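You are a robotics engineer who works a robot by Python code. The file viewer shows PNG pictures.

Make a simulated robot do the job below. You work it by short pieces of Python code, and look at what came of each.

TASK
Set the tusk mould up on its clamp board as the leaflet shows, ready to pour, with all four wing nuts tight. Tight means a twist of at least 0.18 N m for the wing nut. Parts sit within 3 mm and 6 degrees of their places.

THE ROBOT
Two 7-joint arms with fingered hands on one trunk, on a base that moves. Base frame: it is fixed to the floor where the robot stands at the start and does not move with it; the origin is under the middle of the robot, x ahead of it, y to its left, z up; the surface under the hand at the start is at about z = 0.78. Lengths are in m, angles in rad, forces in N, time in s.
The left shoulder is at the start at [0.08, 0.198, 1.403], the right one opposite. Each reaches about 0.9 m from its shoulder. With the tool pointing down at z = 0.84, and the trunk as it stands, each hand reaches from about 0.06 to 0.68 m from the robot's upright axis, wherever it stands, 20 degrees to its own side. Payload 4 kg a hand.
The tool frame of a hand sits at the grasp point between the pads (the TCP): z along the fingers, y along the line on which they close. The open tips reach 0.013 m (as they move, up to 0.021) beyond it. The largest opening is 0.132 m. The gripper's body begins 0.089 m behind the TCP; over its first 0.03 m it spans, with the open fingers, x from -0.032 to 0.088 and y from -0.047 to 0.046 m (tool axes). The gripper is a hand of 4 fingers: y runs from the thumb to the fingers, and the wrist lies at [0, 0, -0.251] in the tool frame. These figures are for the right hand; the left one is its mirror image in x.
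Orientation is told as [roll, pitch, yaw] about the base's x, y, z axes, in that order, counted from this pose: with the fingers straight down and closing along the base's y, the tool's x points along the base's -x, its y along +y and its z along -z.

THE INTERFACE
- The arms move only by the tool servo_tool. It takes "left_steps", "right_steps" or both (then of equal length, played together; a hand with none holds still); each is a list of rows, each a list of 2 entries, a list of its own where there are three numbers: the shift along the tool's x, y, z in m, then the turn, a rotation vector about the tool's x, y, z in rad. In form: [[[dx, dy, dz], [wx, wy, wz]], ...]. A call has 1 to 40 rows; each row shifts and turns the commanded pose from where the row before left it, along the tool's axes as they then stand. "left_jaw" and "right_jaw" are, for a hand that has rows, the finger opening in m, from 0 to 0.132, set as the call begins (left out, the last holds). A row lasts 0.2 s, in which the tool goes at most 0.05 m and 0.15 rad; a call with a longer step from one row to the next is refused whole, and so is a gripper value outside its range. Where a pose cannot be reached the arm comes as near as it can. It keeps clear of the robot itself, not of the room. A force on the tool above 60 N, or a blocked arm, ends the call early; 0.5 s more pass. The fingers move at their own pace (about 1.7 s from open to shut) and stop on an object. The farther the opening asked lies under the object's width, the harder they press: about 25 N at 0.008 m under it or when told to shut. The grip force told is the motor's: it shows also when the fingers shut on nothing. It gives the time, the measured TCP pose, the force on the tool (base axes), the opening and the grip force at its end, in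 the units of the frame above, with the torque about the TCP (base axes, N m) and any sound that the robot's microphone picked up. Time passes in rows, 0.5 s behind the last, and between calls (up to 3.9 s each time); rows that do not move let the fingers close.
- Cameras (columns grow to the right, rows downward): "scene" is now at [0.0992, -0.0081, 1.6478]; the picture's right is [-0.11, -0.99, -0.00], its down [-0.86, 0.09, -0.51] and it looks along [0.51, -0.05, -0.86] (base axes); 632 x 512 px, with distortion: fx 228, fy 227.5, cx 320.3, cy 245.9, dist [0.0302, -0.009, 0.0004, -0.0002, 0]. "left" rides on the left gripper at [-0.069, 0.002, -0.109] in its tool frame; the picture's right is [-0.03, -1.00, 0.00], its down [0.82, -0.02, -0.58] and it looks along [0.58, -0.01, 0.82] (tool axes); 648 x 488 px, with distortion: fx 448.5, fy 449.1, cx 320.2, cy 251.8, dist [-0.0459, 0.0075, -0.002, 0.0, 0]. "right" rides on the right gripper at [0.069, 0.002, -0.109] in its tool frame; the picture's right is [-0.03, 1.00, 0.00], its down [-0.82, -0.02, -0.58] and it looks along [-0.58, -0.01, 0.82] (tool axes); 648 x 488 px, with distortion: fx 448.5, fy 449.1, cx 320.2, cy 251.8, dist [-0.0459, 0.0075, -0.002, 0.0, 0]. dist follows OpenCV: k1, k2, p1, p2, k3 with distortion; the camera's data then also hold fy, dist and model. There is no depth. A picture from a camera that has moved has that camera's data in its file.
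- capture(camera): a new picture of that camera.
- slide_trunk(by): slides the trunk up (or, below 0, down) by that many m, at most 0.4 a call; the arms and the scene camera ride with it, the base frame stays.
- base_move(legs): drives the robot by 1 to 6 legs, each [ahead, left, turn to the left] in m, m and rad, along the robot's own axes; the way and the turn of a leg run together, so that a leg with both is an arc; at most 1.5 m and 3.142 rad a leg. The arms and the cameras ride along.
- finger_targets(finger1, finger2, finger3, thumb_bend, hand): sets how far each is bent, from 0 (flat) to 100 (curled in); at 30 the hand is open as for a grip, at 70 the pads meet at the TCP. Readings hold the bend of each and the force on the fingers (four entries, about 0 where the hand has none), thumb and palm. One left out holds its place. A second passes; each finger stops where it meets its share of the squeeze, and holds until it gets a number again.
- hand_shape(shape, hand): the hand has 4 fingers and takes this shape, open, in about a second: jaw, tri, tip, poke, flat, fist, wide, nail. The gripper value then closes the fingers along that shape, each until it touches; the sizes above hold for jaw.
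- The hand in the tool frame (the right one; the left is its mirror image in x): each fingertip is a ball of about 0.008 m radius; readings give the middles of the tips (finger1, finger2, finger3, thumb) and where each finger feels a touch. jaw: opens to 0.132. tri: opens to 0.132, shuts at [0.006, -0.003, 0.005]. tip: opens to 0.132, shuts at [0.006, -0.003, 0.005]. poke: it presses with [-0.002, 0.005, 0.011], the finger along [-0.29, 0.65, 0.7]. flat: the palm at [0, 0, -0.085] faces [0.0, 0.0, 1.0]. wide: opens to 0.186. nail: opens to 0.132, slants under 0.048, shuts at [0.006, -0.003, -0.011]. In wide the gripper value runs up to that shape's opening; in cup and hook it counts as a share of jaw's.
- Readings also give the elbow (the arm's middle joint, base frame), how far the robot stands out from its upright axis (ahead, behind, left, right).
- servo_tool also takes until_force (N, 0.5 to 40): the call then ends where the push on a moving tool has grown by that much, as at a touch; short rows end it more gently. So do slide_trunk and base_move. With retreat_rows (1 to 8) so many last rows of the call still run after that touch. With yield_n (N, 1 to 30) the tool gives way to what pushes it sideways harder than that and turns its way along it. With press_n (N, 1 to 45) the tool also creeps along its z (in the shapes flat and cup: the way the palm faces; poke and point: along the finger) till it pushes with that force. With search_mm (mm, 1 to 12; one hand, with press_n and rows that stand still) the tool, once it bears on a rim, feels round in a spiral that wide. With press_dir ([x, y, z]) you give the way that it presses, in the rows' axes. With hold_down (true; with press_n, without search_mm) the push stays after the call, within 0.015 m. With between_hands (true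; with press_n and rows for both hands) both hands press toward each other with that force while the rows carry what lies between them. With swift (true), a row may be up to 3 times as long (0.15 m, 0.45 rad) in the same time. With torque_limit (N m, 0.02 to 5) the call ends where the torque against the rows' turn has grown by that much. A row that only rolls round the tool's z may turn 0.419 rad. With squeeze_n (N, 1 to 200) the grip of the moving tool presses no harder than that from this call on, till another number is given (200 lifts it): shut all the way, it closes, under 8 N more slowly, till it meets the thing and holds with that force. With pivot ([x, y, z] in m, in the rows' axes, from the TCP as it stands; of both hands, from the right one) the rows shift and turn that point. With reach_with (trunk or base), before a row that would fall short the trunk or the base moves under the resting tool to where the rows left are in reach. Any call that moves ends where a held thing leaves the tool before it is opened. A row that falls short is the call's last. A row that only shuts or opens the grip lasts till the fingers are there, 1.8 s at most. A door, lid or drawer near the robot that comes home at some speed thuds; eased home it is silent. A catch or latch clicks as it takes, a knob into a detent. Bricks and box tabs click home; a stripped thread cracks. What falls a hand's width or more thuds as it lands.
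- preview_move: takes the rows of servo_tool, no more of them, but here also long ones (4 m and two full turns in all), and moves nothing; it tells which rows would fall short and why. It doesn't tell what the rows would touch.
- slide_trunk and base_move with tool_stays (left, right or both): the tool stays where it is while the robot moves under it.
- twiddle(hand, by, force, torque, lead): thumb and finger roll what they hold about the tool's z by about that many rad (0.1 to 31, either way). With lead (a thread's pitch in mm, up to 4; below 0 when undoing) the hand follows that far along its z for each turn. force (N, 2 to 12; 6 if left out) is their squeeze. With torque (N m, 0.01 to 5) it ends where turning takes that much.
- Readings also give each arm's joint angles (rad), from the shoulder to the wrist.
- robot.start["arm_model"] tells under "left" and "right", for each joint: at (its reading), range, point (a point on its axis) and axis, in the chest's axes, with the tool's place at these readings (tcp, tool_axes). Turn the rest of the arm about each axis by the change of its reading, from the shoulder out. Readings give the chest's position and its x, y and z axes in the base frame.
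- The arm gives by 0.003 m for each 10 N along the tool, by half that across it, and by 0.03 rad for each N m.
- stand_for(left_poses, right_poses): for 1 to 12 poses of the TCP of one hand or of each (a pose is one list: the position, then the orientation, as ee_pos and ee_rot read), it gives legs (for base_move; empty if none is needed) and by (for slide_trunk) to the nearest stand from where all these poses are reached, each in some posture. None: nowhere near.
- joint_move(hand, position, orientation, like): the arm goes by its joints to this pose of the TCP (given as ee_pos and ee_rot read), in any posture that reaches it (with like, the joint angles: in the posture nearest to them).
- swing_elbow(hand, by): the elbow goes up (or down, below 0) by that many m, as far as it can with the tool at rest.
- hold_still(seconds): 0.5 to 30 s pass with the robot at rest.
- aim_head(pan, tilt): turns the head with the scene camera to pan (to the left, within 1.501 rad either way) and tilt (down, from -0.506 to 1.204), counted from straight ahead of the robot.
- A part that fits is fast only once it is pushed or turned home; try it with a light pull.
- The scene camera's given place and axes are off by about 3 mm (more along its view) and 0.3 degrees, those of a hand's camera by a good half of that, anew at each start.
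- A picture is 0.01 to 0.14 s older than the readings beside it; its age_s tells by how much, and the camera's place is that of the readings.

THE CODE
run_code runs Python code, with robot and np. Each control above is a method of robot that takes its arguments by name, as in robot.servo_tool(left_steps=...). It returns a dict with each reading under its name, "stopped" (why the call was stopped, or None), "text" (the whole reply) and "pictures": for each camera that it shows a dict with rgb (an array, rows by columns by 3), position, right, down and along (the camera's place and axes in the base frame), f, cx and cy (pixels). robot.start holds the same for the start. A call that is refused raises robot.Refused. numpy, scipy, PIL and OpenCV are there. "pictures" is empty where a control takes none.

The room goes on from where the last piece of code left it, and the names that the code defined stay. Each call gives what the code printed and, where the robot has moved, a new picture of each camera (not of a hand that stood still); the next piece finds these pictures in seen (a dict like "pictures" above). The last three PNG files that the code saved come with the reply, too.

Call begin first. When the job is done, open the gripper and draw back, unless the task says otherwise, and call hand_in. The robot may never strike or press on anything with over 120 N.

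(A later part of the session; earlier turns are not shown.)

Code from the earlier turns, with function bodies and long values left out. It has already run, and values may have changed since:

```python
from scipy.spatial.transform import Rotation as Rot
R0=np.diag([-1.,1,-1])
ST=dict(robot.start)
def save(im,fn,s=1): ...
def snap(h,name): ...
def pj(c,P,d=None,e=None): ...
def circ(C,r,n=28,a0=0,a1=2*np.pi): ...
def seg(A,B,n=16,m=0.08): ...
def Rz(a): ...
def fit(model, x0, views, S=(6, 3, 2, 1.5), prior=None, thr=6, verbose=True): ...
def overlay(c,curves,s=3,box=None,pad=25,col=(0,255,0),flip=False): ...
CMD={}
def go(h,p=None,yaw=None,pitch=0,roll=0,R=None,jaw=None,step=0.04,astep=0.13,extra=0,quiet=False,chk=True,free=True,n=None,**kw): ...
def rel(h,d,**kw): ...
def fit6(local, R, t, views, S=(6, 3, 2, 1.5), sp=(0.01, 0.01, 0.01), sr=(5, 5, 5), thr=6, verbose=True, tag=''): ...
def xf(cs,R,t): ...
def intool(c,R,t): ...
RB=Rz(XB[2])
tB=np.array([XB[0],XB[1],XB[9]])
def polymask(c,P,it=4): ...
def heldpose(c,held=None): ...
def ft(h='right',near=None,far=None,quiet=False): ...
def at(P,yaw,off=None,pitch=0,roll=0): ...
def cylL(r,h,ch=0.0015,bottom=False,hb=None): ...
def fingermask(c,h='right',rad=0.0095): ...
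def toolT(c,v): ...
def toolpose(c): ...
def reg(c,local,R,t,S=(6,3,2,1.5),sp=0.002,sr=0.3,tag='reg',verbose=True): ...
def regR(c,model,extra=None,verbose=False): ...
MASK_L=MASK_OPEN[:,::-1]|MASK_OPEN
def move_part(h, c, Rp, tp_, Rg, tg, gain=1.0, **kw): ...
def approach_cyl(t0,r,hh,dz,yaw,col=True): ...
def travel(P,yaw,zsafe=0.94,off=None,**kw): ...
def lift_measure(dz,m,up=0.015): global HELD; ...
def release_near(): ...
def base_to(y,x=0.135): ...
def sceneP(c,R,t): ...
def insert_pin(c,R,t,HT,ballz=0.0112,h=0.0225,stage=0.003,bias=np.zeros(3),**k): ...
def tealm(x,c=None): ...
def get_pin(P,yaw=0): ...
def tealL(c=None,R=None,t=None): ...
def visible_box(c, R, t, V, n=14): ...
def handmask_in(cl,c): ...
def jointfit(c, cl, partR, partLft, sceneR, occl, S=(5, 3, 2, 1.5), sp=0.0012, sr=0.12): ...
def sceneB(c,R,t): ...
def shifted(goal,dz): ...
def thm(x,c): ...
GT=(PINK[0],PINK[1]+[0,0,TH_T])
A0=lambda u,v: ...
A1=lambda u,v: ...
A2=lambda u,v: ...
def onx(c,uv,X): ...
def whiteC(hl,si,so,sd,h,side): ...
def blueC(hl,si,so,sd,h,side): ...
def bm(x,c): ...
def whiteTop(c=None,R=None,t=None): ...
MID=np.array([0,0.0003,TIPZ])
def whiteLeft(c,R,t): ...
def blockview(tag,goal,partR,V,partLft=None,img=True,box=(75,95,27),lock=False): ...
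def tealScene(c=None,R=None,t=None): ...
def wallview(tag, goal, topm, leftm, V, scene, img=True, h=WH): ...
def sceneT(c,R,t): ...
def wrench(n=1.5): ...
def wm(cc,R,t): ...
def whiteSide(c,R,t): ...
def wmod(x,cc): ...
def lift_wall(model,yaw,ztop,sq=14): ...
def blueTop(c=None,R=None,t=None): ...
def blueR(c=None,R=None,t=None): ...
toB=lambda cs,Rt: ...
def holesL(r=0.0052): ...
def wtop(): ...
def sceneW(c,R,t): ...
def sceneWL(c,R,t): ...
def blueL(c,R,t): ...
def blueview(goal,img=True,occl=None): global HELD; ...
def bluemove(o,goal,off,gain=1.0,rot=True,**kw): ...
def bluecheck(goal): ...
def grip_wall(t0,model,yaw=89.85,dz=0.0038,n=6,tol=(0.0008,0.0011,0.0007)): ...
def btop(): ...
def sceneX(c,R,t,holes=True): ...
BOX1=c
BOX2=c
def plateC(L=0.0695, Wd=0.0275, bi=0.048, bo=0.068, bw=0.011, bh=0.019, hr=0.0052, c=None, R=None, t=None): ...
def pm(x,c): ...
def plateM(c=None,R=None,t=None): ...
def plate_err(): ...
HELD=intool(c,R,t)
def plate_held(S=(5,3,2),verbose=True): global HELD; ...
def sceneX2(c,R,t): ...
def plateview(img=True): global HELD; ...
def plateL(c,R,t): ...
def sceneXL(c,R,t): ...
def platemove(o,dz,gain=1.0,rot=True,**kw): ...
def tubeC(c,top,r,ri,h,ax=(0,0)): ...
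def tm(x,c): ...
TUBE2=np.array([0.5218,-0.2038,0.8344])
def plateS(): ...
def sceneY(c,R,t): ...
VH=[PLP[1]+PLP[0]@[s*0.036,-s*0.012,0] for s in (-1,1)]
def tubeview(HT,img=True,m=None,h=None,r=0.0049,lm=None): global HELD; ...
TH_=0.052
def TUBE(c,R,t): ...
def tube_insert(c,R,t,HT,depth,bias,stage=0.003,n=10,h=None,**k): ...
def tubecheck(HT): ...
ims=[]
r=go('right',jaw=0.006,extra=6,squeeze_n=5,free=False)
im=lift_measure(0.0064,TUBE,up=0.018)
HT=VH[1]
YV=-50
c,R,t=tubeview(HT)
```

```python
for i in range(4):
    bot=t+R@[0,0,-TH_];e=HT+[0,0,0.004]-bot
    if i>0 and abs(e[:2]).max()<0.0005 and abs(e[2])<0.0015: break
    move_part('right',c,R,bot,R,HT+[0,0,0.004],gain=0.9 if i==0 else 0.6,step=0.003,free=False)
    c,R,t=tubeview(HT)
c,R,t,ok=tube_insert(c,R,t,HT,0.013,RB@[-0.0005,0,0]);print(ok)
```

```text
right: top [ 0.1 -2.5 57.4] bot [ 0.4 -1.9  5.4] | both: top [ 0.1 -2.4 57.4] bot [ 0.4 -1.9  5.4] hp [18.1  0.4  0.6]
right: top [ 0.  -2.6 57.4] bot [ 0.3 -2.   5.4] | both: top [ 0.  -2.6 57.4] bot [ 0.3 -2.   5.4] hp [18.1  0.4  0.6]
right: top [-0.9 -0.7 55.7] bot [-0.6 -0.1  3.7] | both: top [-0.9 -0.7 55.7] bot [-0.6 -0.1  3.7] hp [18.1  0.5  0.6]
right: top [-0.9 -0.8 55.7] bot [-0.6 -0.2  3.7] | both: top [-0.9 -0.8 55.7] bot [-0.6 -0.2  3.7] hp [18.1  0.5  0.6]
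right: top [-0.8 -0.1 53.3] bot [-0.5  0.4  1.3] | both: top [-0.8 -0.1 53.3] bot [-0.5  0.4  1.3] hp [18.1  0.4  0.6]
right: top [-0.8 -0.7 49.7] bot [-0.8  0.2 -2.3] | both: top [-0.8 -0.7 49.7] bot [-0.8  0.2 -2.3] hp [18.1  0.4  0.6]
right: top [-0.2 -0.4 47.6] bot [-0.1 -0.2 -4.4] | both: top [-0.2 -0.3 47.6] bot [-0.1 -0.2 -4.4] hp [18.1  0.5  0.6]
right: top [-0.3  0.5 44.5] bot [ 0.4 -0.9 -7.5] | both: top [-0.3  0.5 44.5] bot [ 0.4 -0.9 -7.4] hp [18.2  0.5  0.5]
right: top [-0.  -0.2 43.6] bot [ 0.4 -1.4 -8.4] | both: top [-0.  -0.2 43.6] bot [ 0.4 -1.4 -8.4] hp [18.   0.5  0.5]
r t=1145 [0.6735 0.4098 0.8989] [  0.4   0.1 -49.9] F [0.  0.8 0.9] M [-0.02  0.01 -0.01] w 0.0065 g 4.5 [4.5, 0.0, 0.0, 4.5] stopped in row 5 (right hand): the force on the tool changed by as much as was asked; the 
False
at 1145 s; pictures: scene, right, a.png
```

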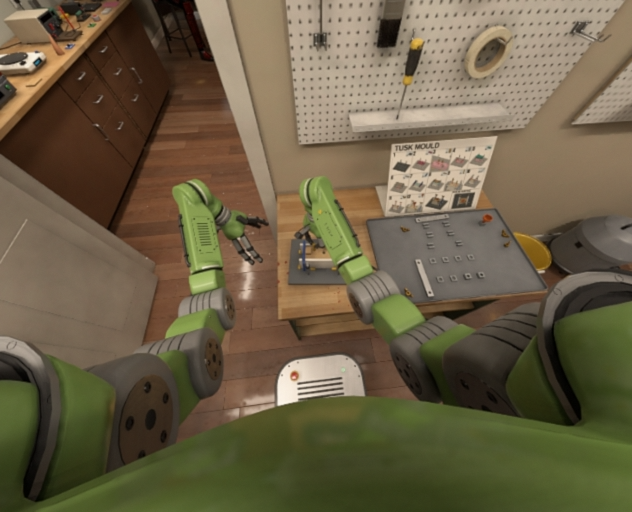

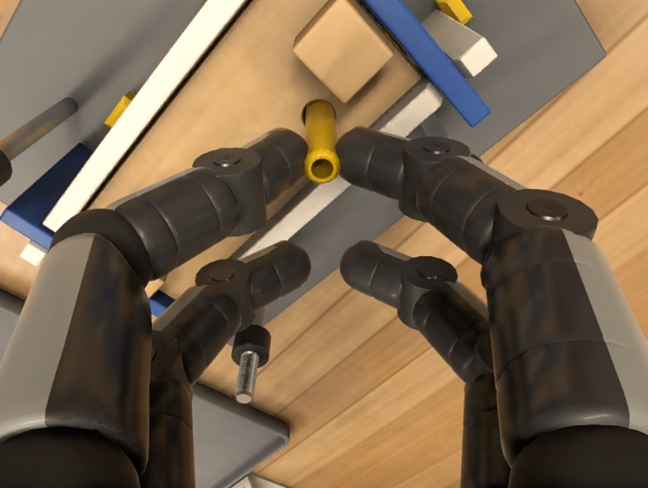

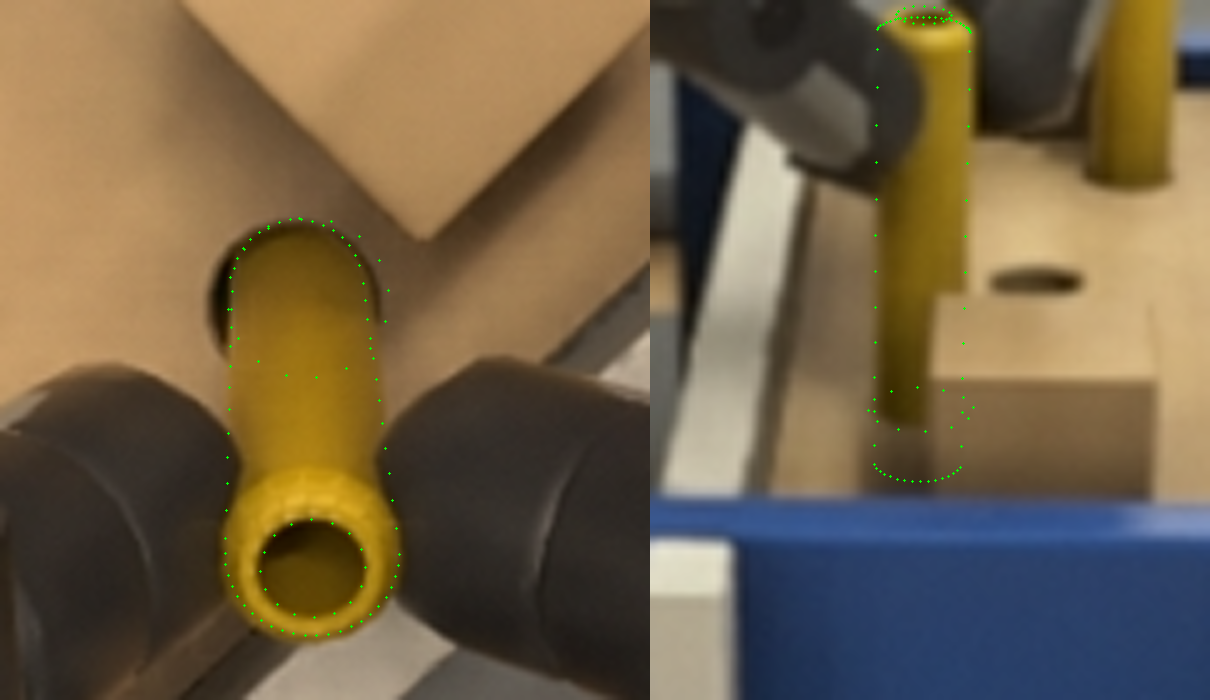

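```python
ty=CMD['right'][1][:,1]
rel('right',-0.0013*ty+[0,0,0.0003],step=0.001,extra=2,quiet=True,free=False);c,R,t=tubeview(HT);print(wrench(1.0)[0])
for i in range(3):
    r=rel('right',[0,0,-0.002],step=0.001,until_force=3,chk=False,extra=1,quiet=True,free=False)
    w=wrench(1.0);c,R,t=tubeview(HT);print(w[0].round(2),ST['right_finger forces'],r['stopped'])
    if r['stopped'] or w[0][2]>1.0: break
```

```text
right: top [-0.4 -0.5 43.3] bot [ 0.3 -1.5 -8.7] | both: top [-0.4 -0.5 43.3] bot [ 0.7 -1.1 -8.7] hp [18.   0.5  0.5]
[-0.1965  0.0137  1.18  ]
right: top [-1.8 -0.8 41.1] bot [  0.9  -1.9 -10.8] | both: top [-1.9 -0.8 41.1] bot [  0.9  -1.9 -10.8] hp [18.2  0.3  0.5]
[-0.23 -0.1   0.47] [4.4, 0.0, 0.1, 0.0, 4.5, 0.1] None
right: top [-1.8 -0.  38.9] bot [  1.6  -2.4 -13. ] | both: top [-1.9 -0.  38.9] bot [  1.5  -2.4 -13. ] hp [18.3  0.3  0.5]
[-0.09 -0.17 -0.38] [4.4, 0.0, 0.1, 0.0, 4.4, 0.0] None
right: top [-1.5  1.  36.5] bot [  2.2  -1.9 -15.3] | both: top [-1.5  1.  36.5] bot [  2.3  -1.9 -15.3] hp [18.2  0.4  0.5]
[-0.12  0.04 -0.34] [4.4, 0.0, 0.0, 0.0, 4.4, 0.0] None
at 1152 s; pictures: scene, right, a.png
```

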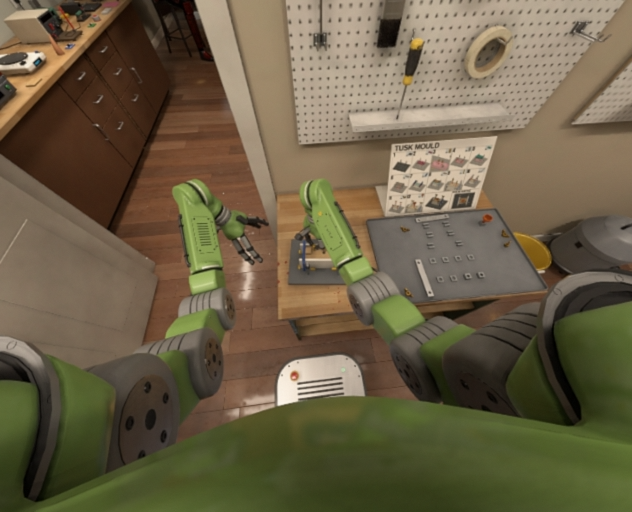

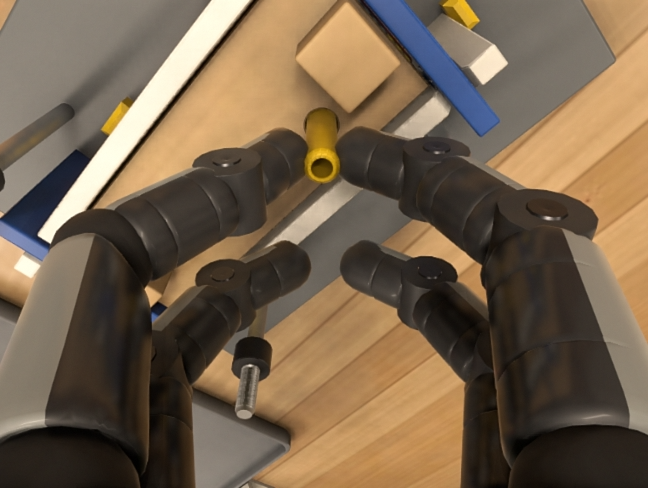

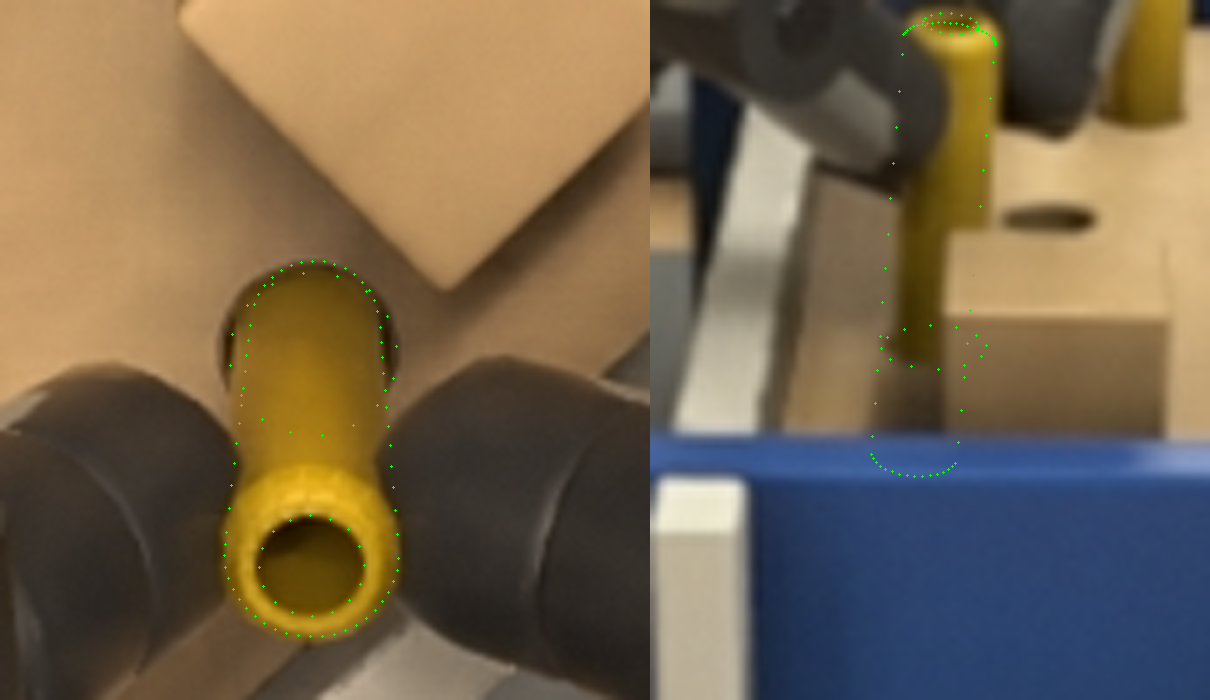

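```python
for i in range(2):
    r=rel('right',[0.0003,0,-0.0013],step=0.001,until_force=3,chk=False,extra=1,quiet=True,free=False)
    w=wrench(1.0);c,R,t=tubeview(HT,img=False);print(w[0].round(2),ST['right_finger forces'],r['stopped'])
    if r['stopped'] or w[0][2]>1.0: break
release_near()
V2=tubecheck(HT)
```

```text
right: top [-1.1  0.3 35.8] bot [  2.8  -3.  -15.9] | both: top [-1.   0.5 35.8] bot [  2.5  -3.1 -15.9] hp [18.2  0.5  0.5]
[-0.15 -0.37  0.58] [4.4, 0.1, 0.0, 0.0, 4.6, 0.0] None
right: top [-0.1 -0.3 35.7] bot [  2.7  -3.  -16.1] | both: top [-0.1 -0.3 35.7] bot [  2.6  -3.  -16.1] hp [18.   0.4  0.5]
[-0.26 -0.6   1.76] [4.4, 0.1, 0.1, 0.1, 4.8, 0.0] None
released [63.0, 60.0, 60.0, 63.0] [0.0, 0.0, 0.0, 0.0, 0.0, 0.0]
top [-0.6584 -1.2027 36.108 ] tilt [-1.06    0.7045]
at 1160 s; pictures: scene, right, a.png
```

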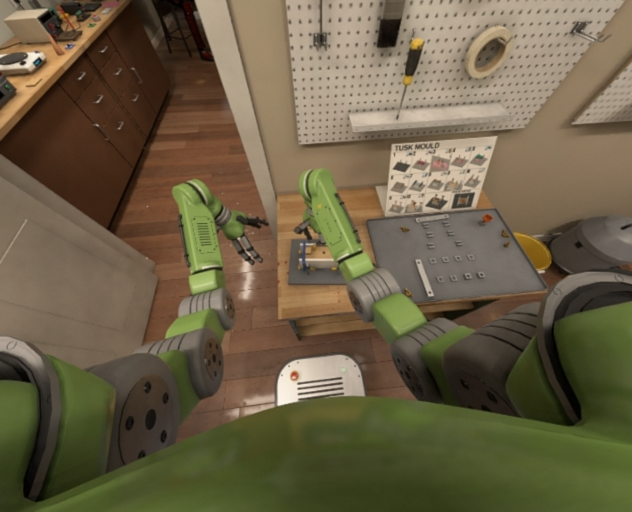

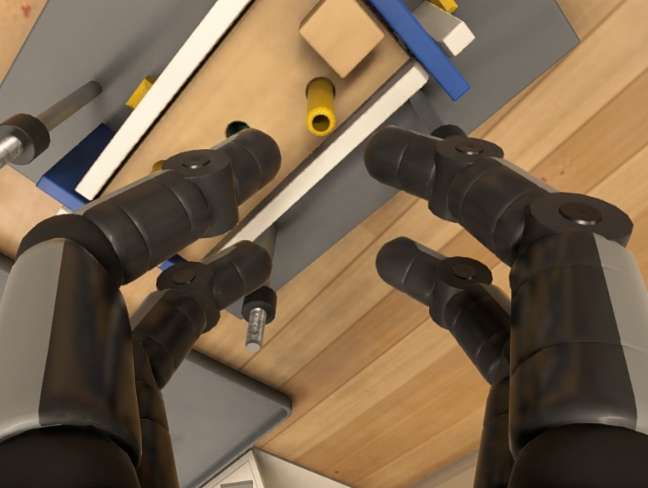

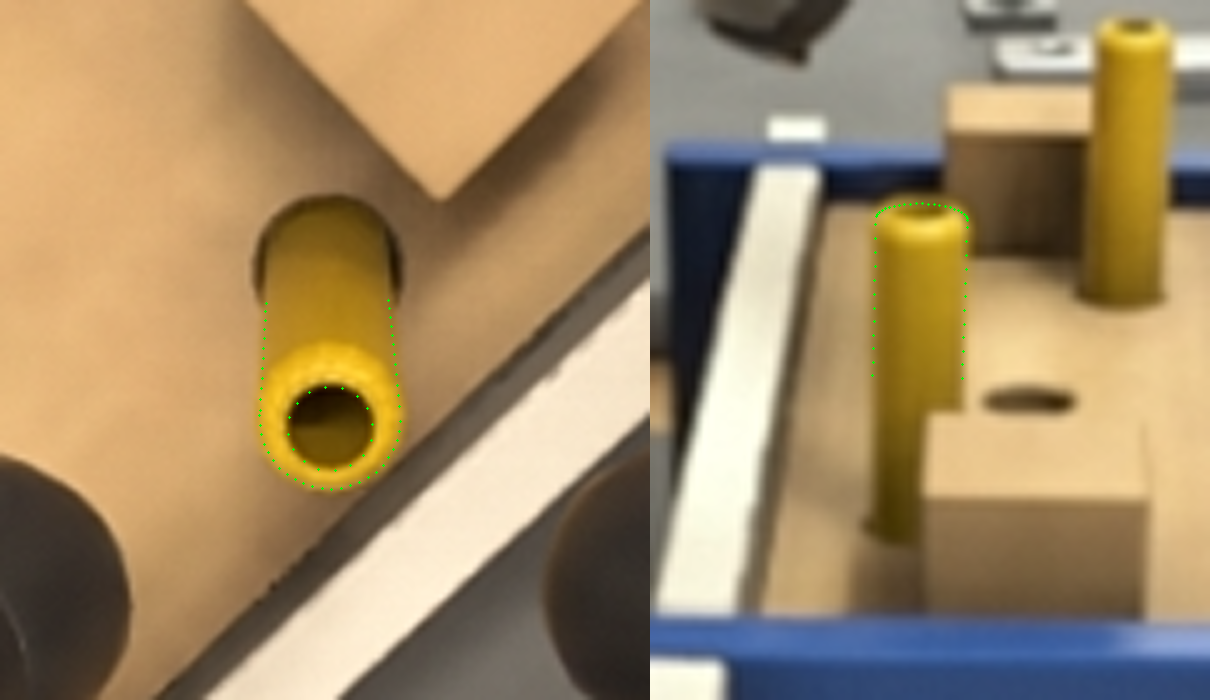

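```python
rel('right',[0,0,0.04],step=0.02,quiet=True,jaw=0.036)
go('right',[0.62,0.30,0.98],0,quiet=True)
base_to(0.30)
go('right',[0.56,0.013,0.93],0,quiet=True)
go('right',[0.53,0.013,0.85],0,jaw=0.10,extra=3);Q1=snap('right','q1');Q1['mask']=fingermask(Q1)
go('right',[0.535,0.0,0.86],90,extra=3);Q2=snap('right','q2');Q2['mask']=fingermask(Q2)
save(Q1['rgb'],'a.png',2);save(Q2['rgb'],'b.png',2)
```

```text
base (array([0.1375, 0.3048]), np.float64(0.25008337345181814))  [0.6744 0.6144 0.9304]
r t=1170 [0.5273 0.0105 0.8509] [-0.1 -0.1 -0.1] F [-0.3  0.5  0.2] M [-0.01 -0.    0.02] w 0.099 g 0.1 [0.0, 0.0, 0.0, 0.0] 
r t=1173 [ 0.5332 -0.0011  0.8622] [ 0.3  0.1 90. ] F [ 0.3  1.1 -0.7] M [-0.02  0.01  0.  ] w 0.0991 g 0.1 [0.0, 0.0, 0.0, 0.0]
at 1173 s; pictures: scene, right, a.png, b.png
```

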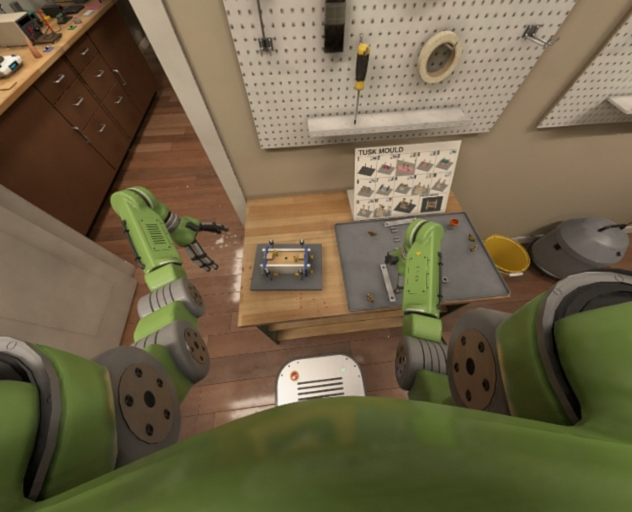

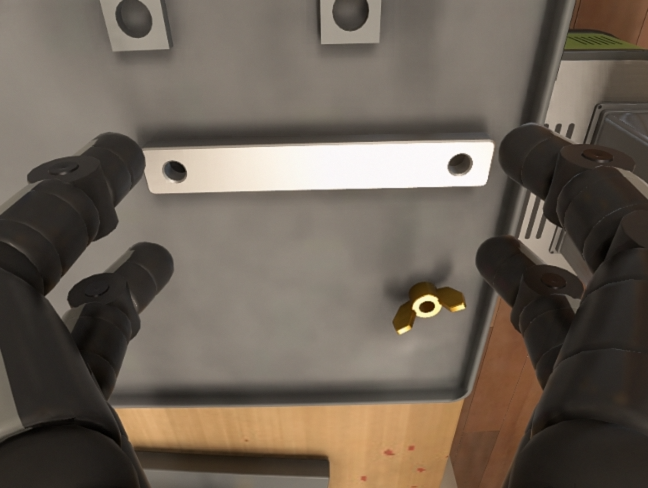

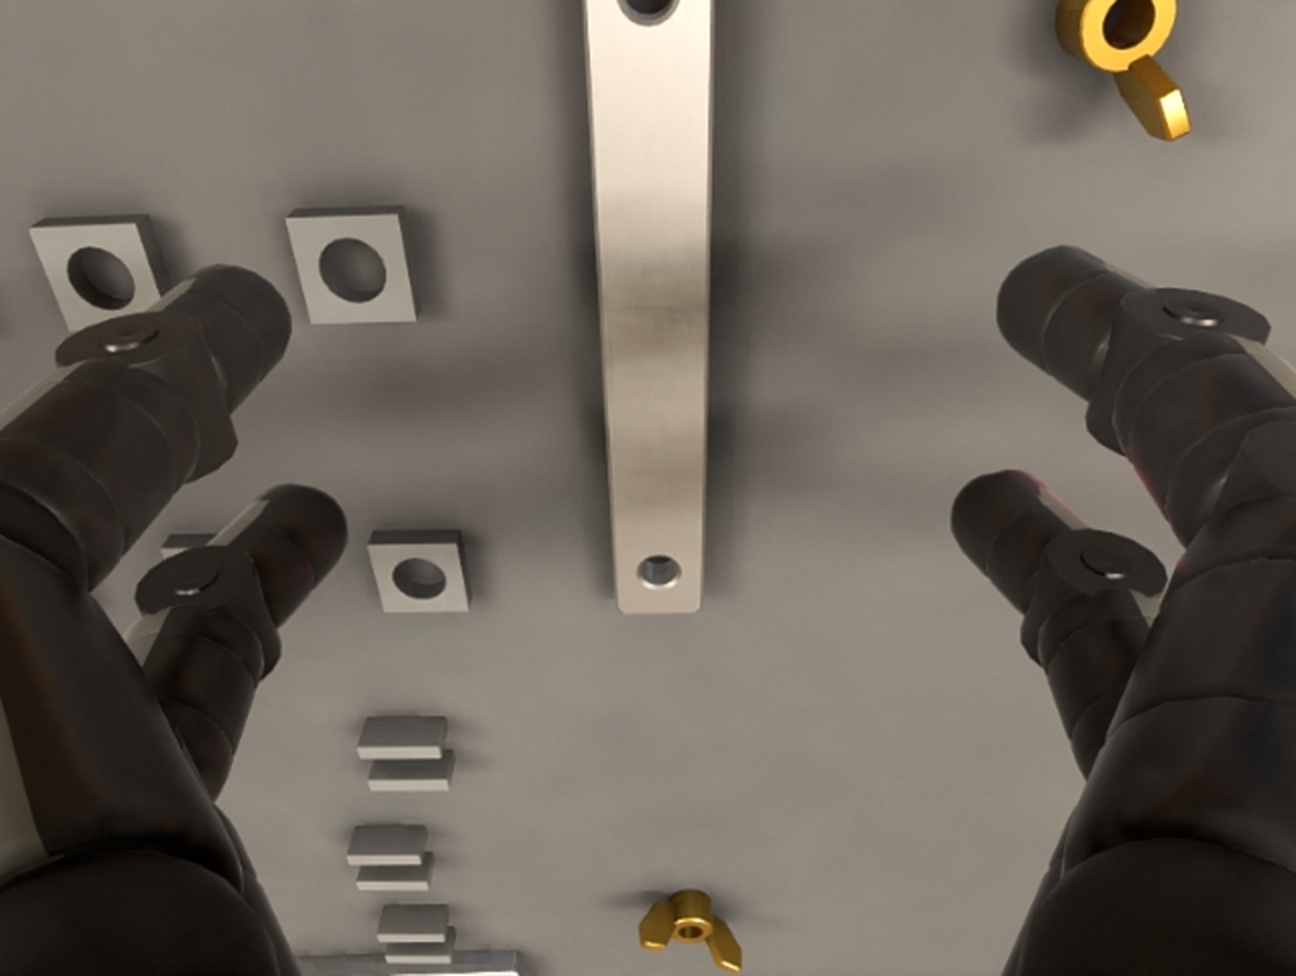

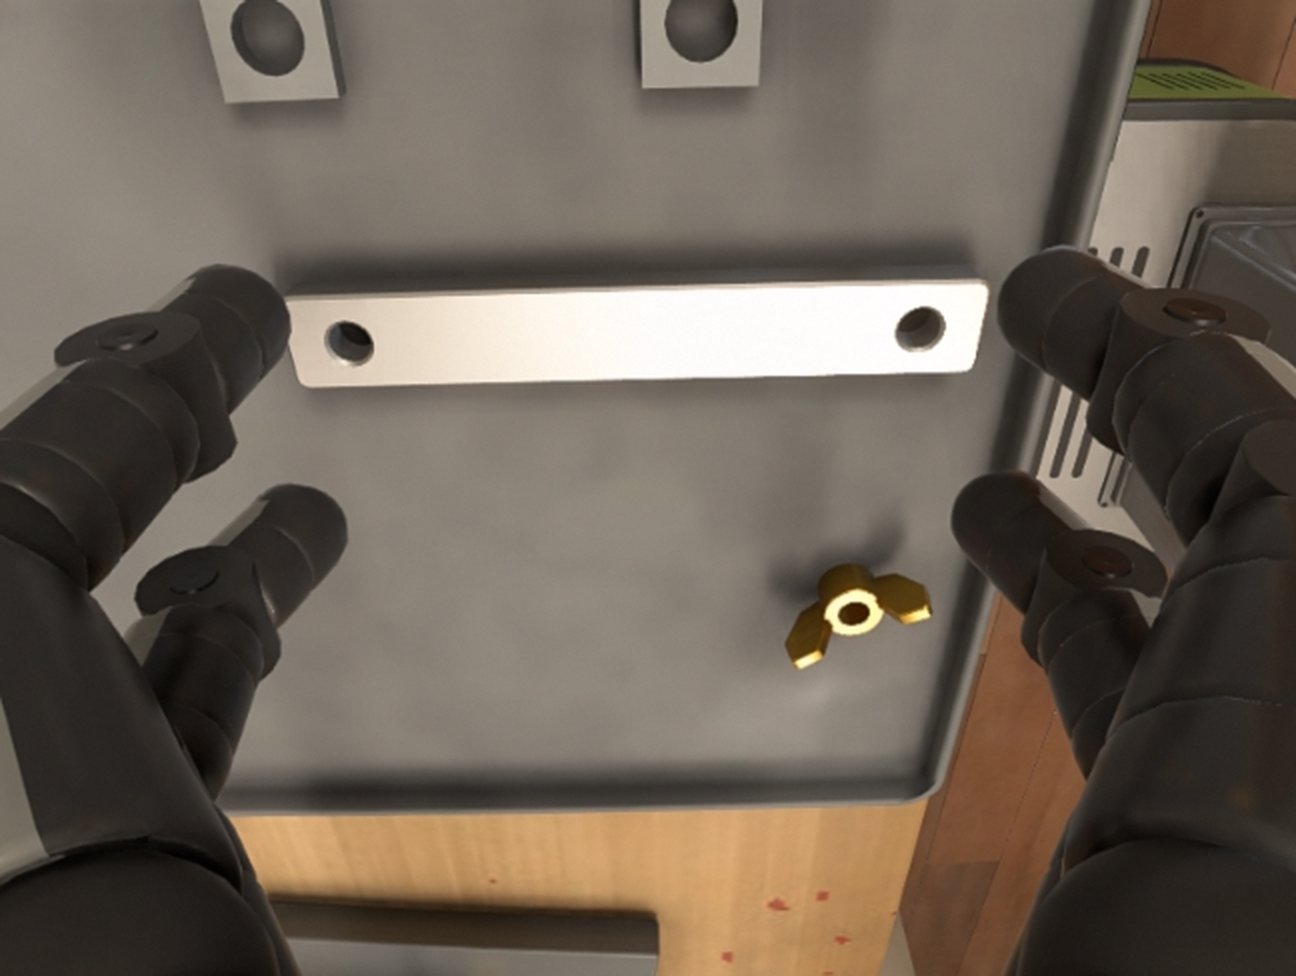

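```python
def barC(L=0.0745,Wd=0.011,hs=0.062,hr=0.0055):
    return [seg([-L,s*Wd,0],[L,s*Wd,0],36,0.03) for s in (1,-1)]+[seg([s*L,-Wd,0],[s*L,Wd,0],7,0.2) for s in (1,-1)]+[circ([s*hs,0,0],hr,20) for s in (1,-1)]
def bm(x,c): return xf(barC(x[4],x[5],0.062,x[6]),Rz(x[3]),x[:3]+(np.r_[x[7:9],0] if c['name']=='q1' else 0))
x=fit(bm,[0.5351,0.0129,0.7923,0,0.0745,0.011,0.0055,0,0],[Q1,Q2],S=(8,4,2,1.5),prior=[.002,.002,.001,1,.002,.002,.001,.001,.001],thr=4);BX=x
save(overlay(Q2,bm(x,Q2),4,pad=15),'a.png');save(overlay(Q1,bm(x,Q1),3,box=[270,0,380,330]),'b.png')
```

```text
fit [ 0.5346  0.0124  0.7911 -0.2406  0.0757  0.0108  0.005   0.0011 -0.0009] n 215 of 252 med 0.26
at 1173 s; pictures: a.png, b.png
```

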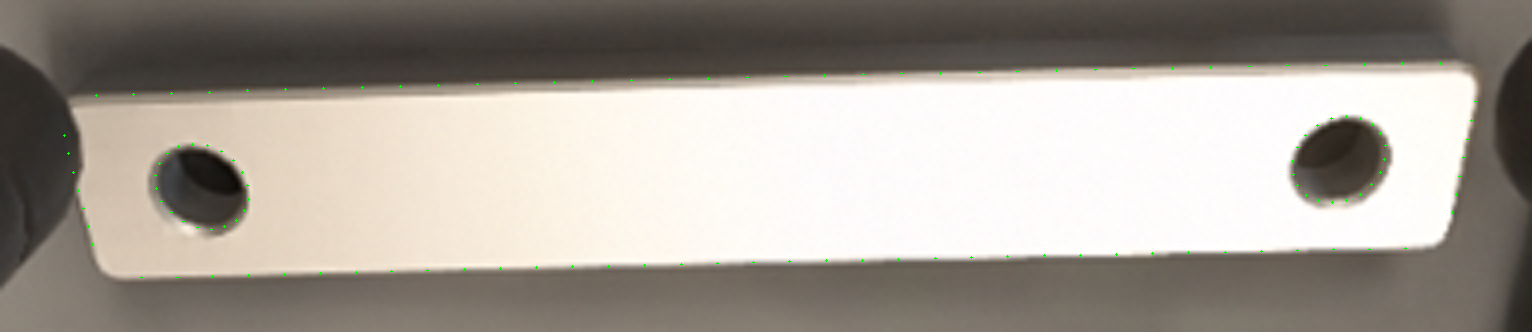

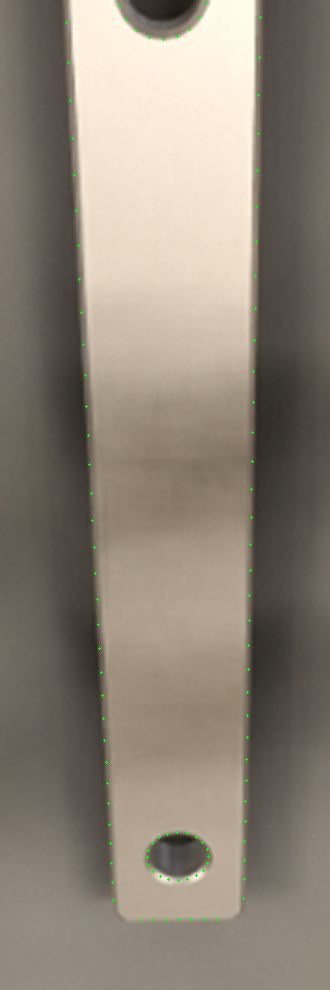

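```python
BD=(0.076,0.011,0.062,0.0052)
def barM(c=None,R=None,t=None): return barC(*BD)
BAR1=(Rz(-0.24),np.array([0.535,0.0123,0.7915]))
def bar_err(BAR,gx):
    c=snap('right','b');c['mask']=fingermask(c)
    R,t=fit6(barM,*BAR,[c],S=(6,3,2),sp=(0.002,0.002,0.00002),sr=(0.01,0.01,0.5),thr=4,verbose=False)
    e=t+R@[gx,0,0.0015]-toolT(c,MID);yaw=np.degrees(Rot.from_matrix(R@R0@toolpose(c)[0].T).as_rotvec())[2]
    print('t',t,'err',(e*1000).round(1),'yaw',yaw.round(2));return c,R,t,e,yaw
GX=0.027
a=at(BAR1[1]+BAR1[0]@[GX,0,0.025],-0.24,off=MID);go('right',[a['p'][0],a['p'][1],0.86],R=a['R'],jaw=0.032,quiet=True);go('right',a['p'],step=0.012,extra=2,quiet=True)
c,R,t,e,yaw=bar_err(BAR1,GX)
rel('right',e+[0,0,0.005],step=0.005,extra=2,until_force=3,quiet=True)
for i in range(3):
    c,R,t,e,yaw=bar_err(BAR1,GX)
    if abs(e[1])<0.0006: break
    rel('right',e*[0.5,0.5,0],extra=2,quiet=True,free=False)
r=rel('right',[0,0,-0.009],step=0.001,until_force=3,chk=False,free=False)
c,R,t,e,yaw=bar_err(BAR1,GX);print(wrench(1.0),ST['right_touch'],ST['right_finger forces'],ST['right_fingertips'])
save(overlay(c,xf(barM(),R,t),2,box=[0,0,648,488]),'a.png')
```

```text
t [0.5363 0.0122 0.7915] err [  2.    1.  -24.3] yaw -0.05
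t [0.5336 0.0114 0.7915] err [-0.8 -0.7 -3.6] yaw -0.03
t [0.5335 0.0114 0.7915] err [-0.7 -0.2 -3.1] yaw -0.03
r t=1182 [0.5624 0.0123 0.7982] [-0.1  0.  -0. ] F [0.2 0.  1.4] M [ 0.    0.   -0.04] w 0.0317 g 0.1 [0.9, 0.0, 0.4, 0.0] stopped in row 8 (right hand): the force on the tool changed by as much as was asked; the 
t [0.5348 0.0121 0.7915] err [-1.3  0.6  2.9] yaw -0.05
(array([ 0.2495, -0.2179,  1.19  ]), array([-0.0034,  0.0094,  0.01  ])) [[0.0179, 0.0229, 0.0145], None, [-0.0176, -0.023, 0.015], None] [0.5, 0.2, 0.5, 0.1, 0.0, 0.0] [[0.0177, 0.0234, 0.005], [-0.0178, 0.0239, 0.0053], [-0.0181, -0.0244, 0.0043], [0.0183, -0.0242, 0.0042]]
at 1183 s; pictures: scene, right, a.png
```

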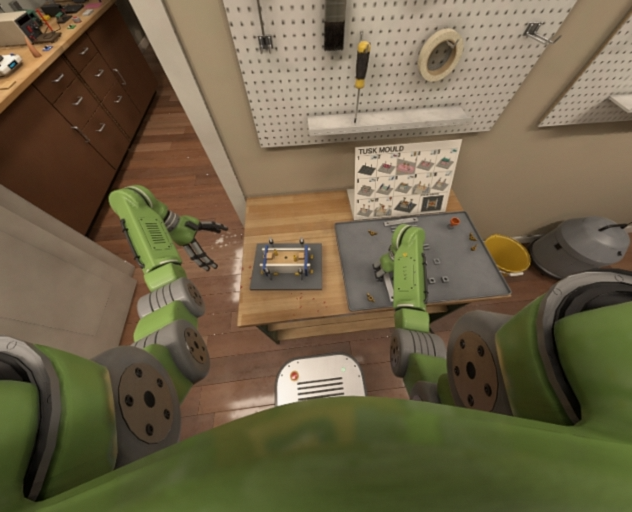

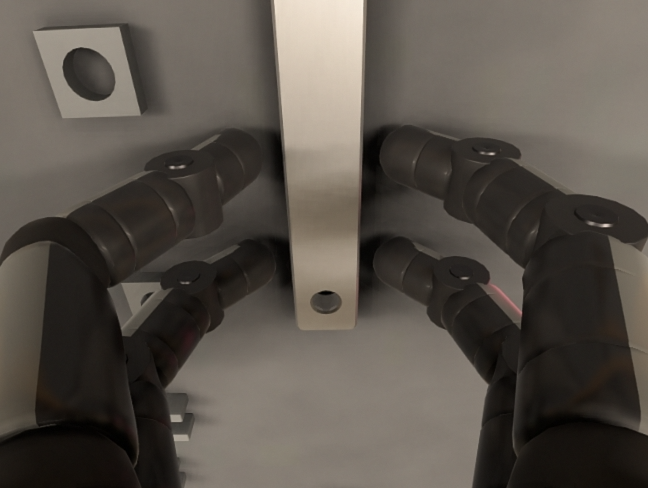

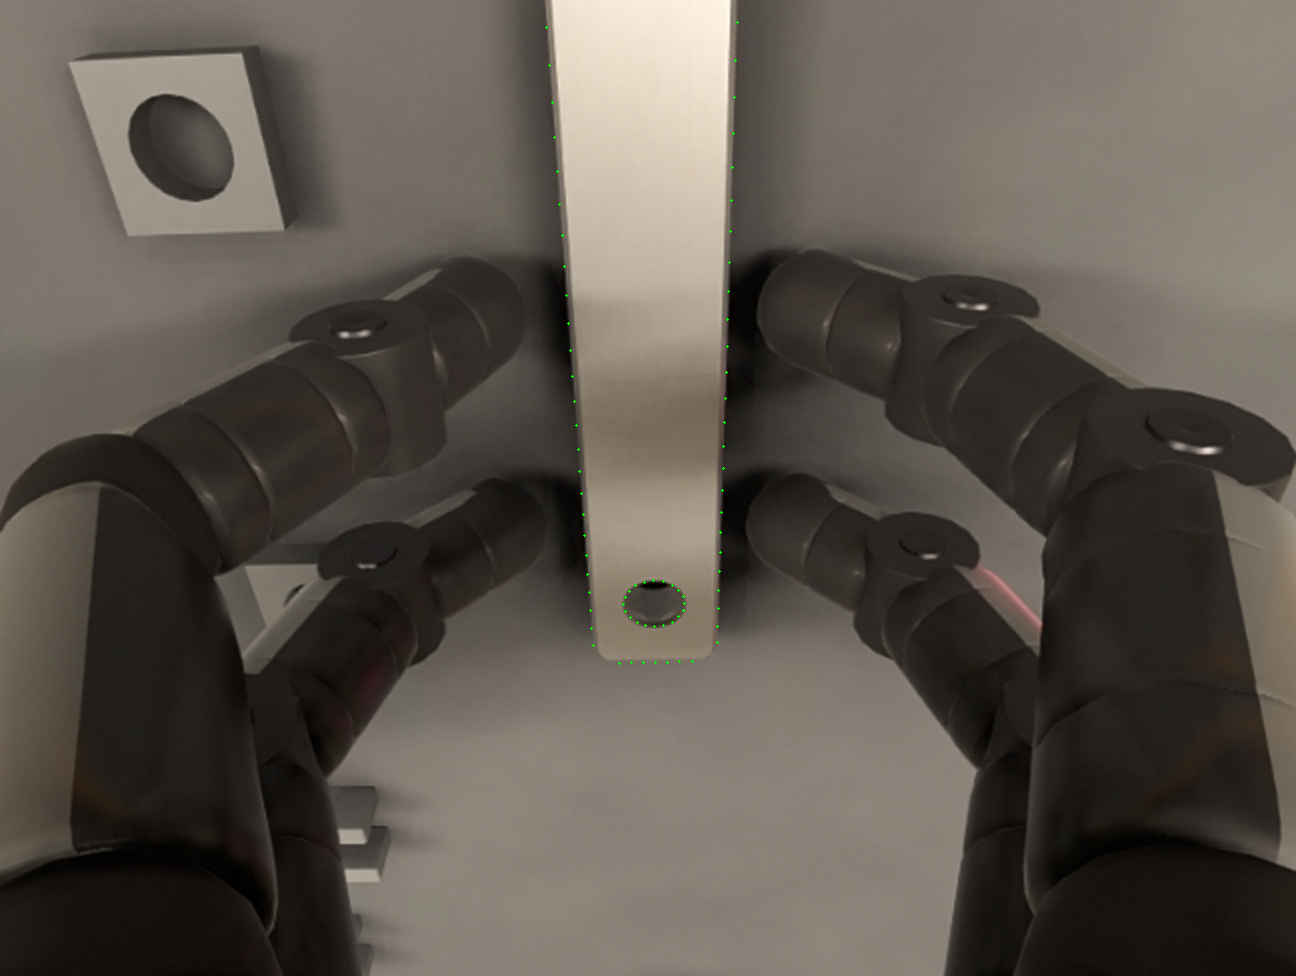

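```python
r=go('right',jaw=0.0,extra=8,squeeze_n=8,free=False);print(r['right_touch'],r['right_fingertips']);print(wrench(1.0))
c,R,t,e,yaw=bar_err(BAR1,GX)
save(overlay(c,xf(barM(),R,t),2,box=[0,0,648,488]),'a.png')
```

```text
r t=1185 [0.5623 0.0127 0.7977] [-0.1  0.  -0. ] F [-0.1 -0.2  0. ] M [-0.01 -0.01 -0.01] w 0.0185 g 8.0 [6.8, 6.8, 6.7, 7.3] 
[[0.018, 0.0119, 0.0051], [-0.0186, 0.0123, 0.0052], [-0.0181, -0.0114, 0.0044], [0.018, -0.0115, 0.0065]] [[0.0179, 0.0171, 0.0049], [-0.0178, 0.0167, 0.0046], [-0.0176, -0.0153, 0.005], [0.0187, -0.0158, 0.0054]]
(array([-0.0983, -0.1102,  0.05  ]), array([ 0.0222, -0.0026,  0.02  ]))
t [0.535  0.0123 0.7915] err [-1.   0.5  3.2] yaw -0.16
at 1186 s; pictures: scene, right, a.png
```

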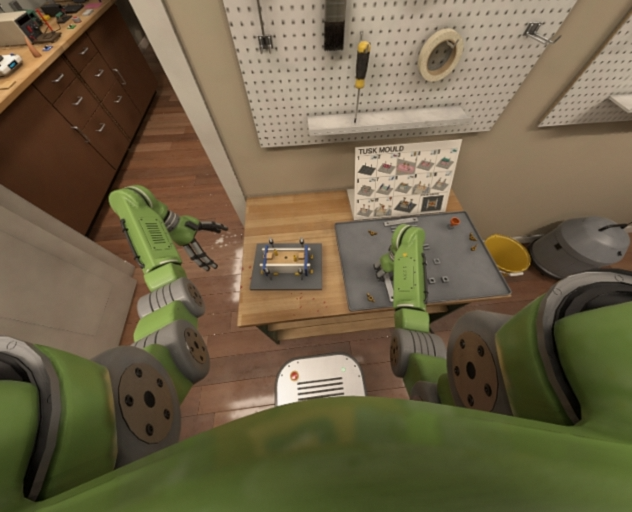

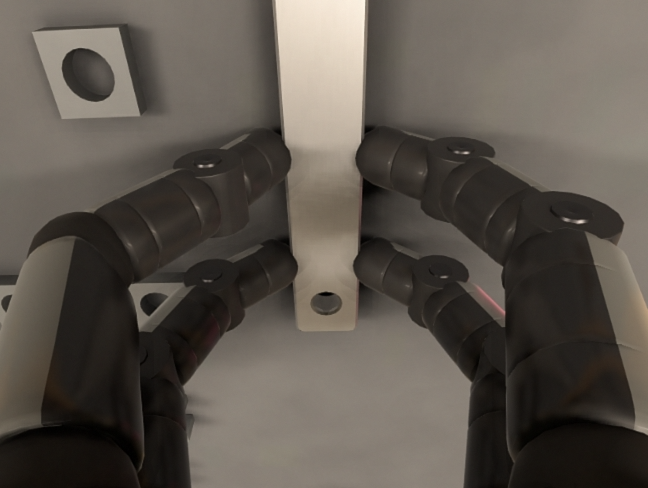

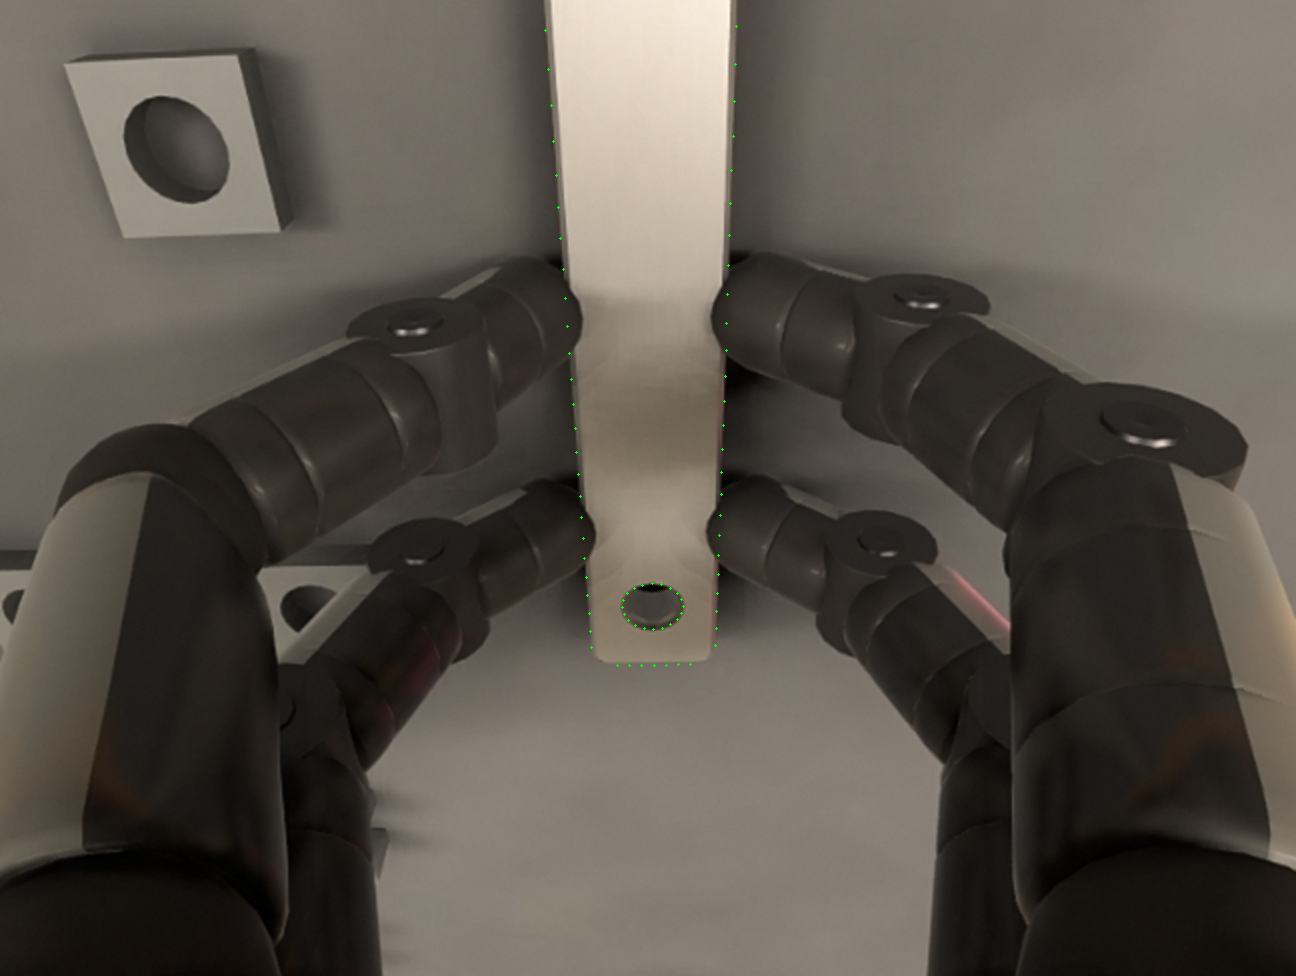

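```python
HELD=intool(c,R,t)
def bar_held(S=(4,3,2),verbose=True,sp=(0.001,0.001,0.0005),sr=(0.3,1,1)):
    global HELD
    c=snap('right','b');c['mask']=fingermask(c,rad=0.0085)
    R,t=fit6(barM,*heldpose(c),[c],S=S,sp=sp,sr=sr,thr=4,verbose=verbose);HELD=intool(c,R,t);print('held',HELD[1]*1000,ST['right_touch']);return c,R,t
rel('right',[0,0,0.006],step=0.002,extra=2,free=False);print(wrench(1.5));c,R,t=bar_held()
save(overlay(c,xf(barM(),R,t),2,box=[0,0,648,488]),'a.png')
```

```text
r t=1187 [0.5618 0.0127 0.8039] [-0.1  0.  -0. ] F [ 0.5 -0.8 -1.2] M [-0.02 -0.04  0.01] w 0.0185 g 7.7 [6.5, 6.7, 6.7, 6.7] 
(array([ 0.1102,  0.1358, -0.81  ]), array([ 0.0325, -0.0308, -0.05  ]))
 t [0.5354 0.0135 0.7973] rpy [-0.02  0.15 -0.27] n 61 inl 48 med 0.19
held [27.1259  0.8132  6.1668] [[0.0174, 0.0105, 0.006], [-0.0182, 0.0114, 0.0051], [-0.0175, -0.011, 0.0048], [0.0174, -0.0106, 0.0047]]
at 1189 s; pictures: scene, right, a.png
```

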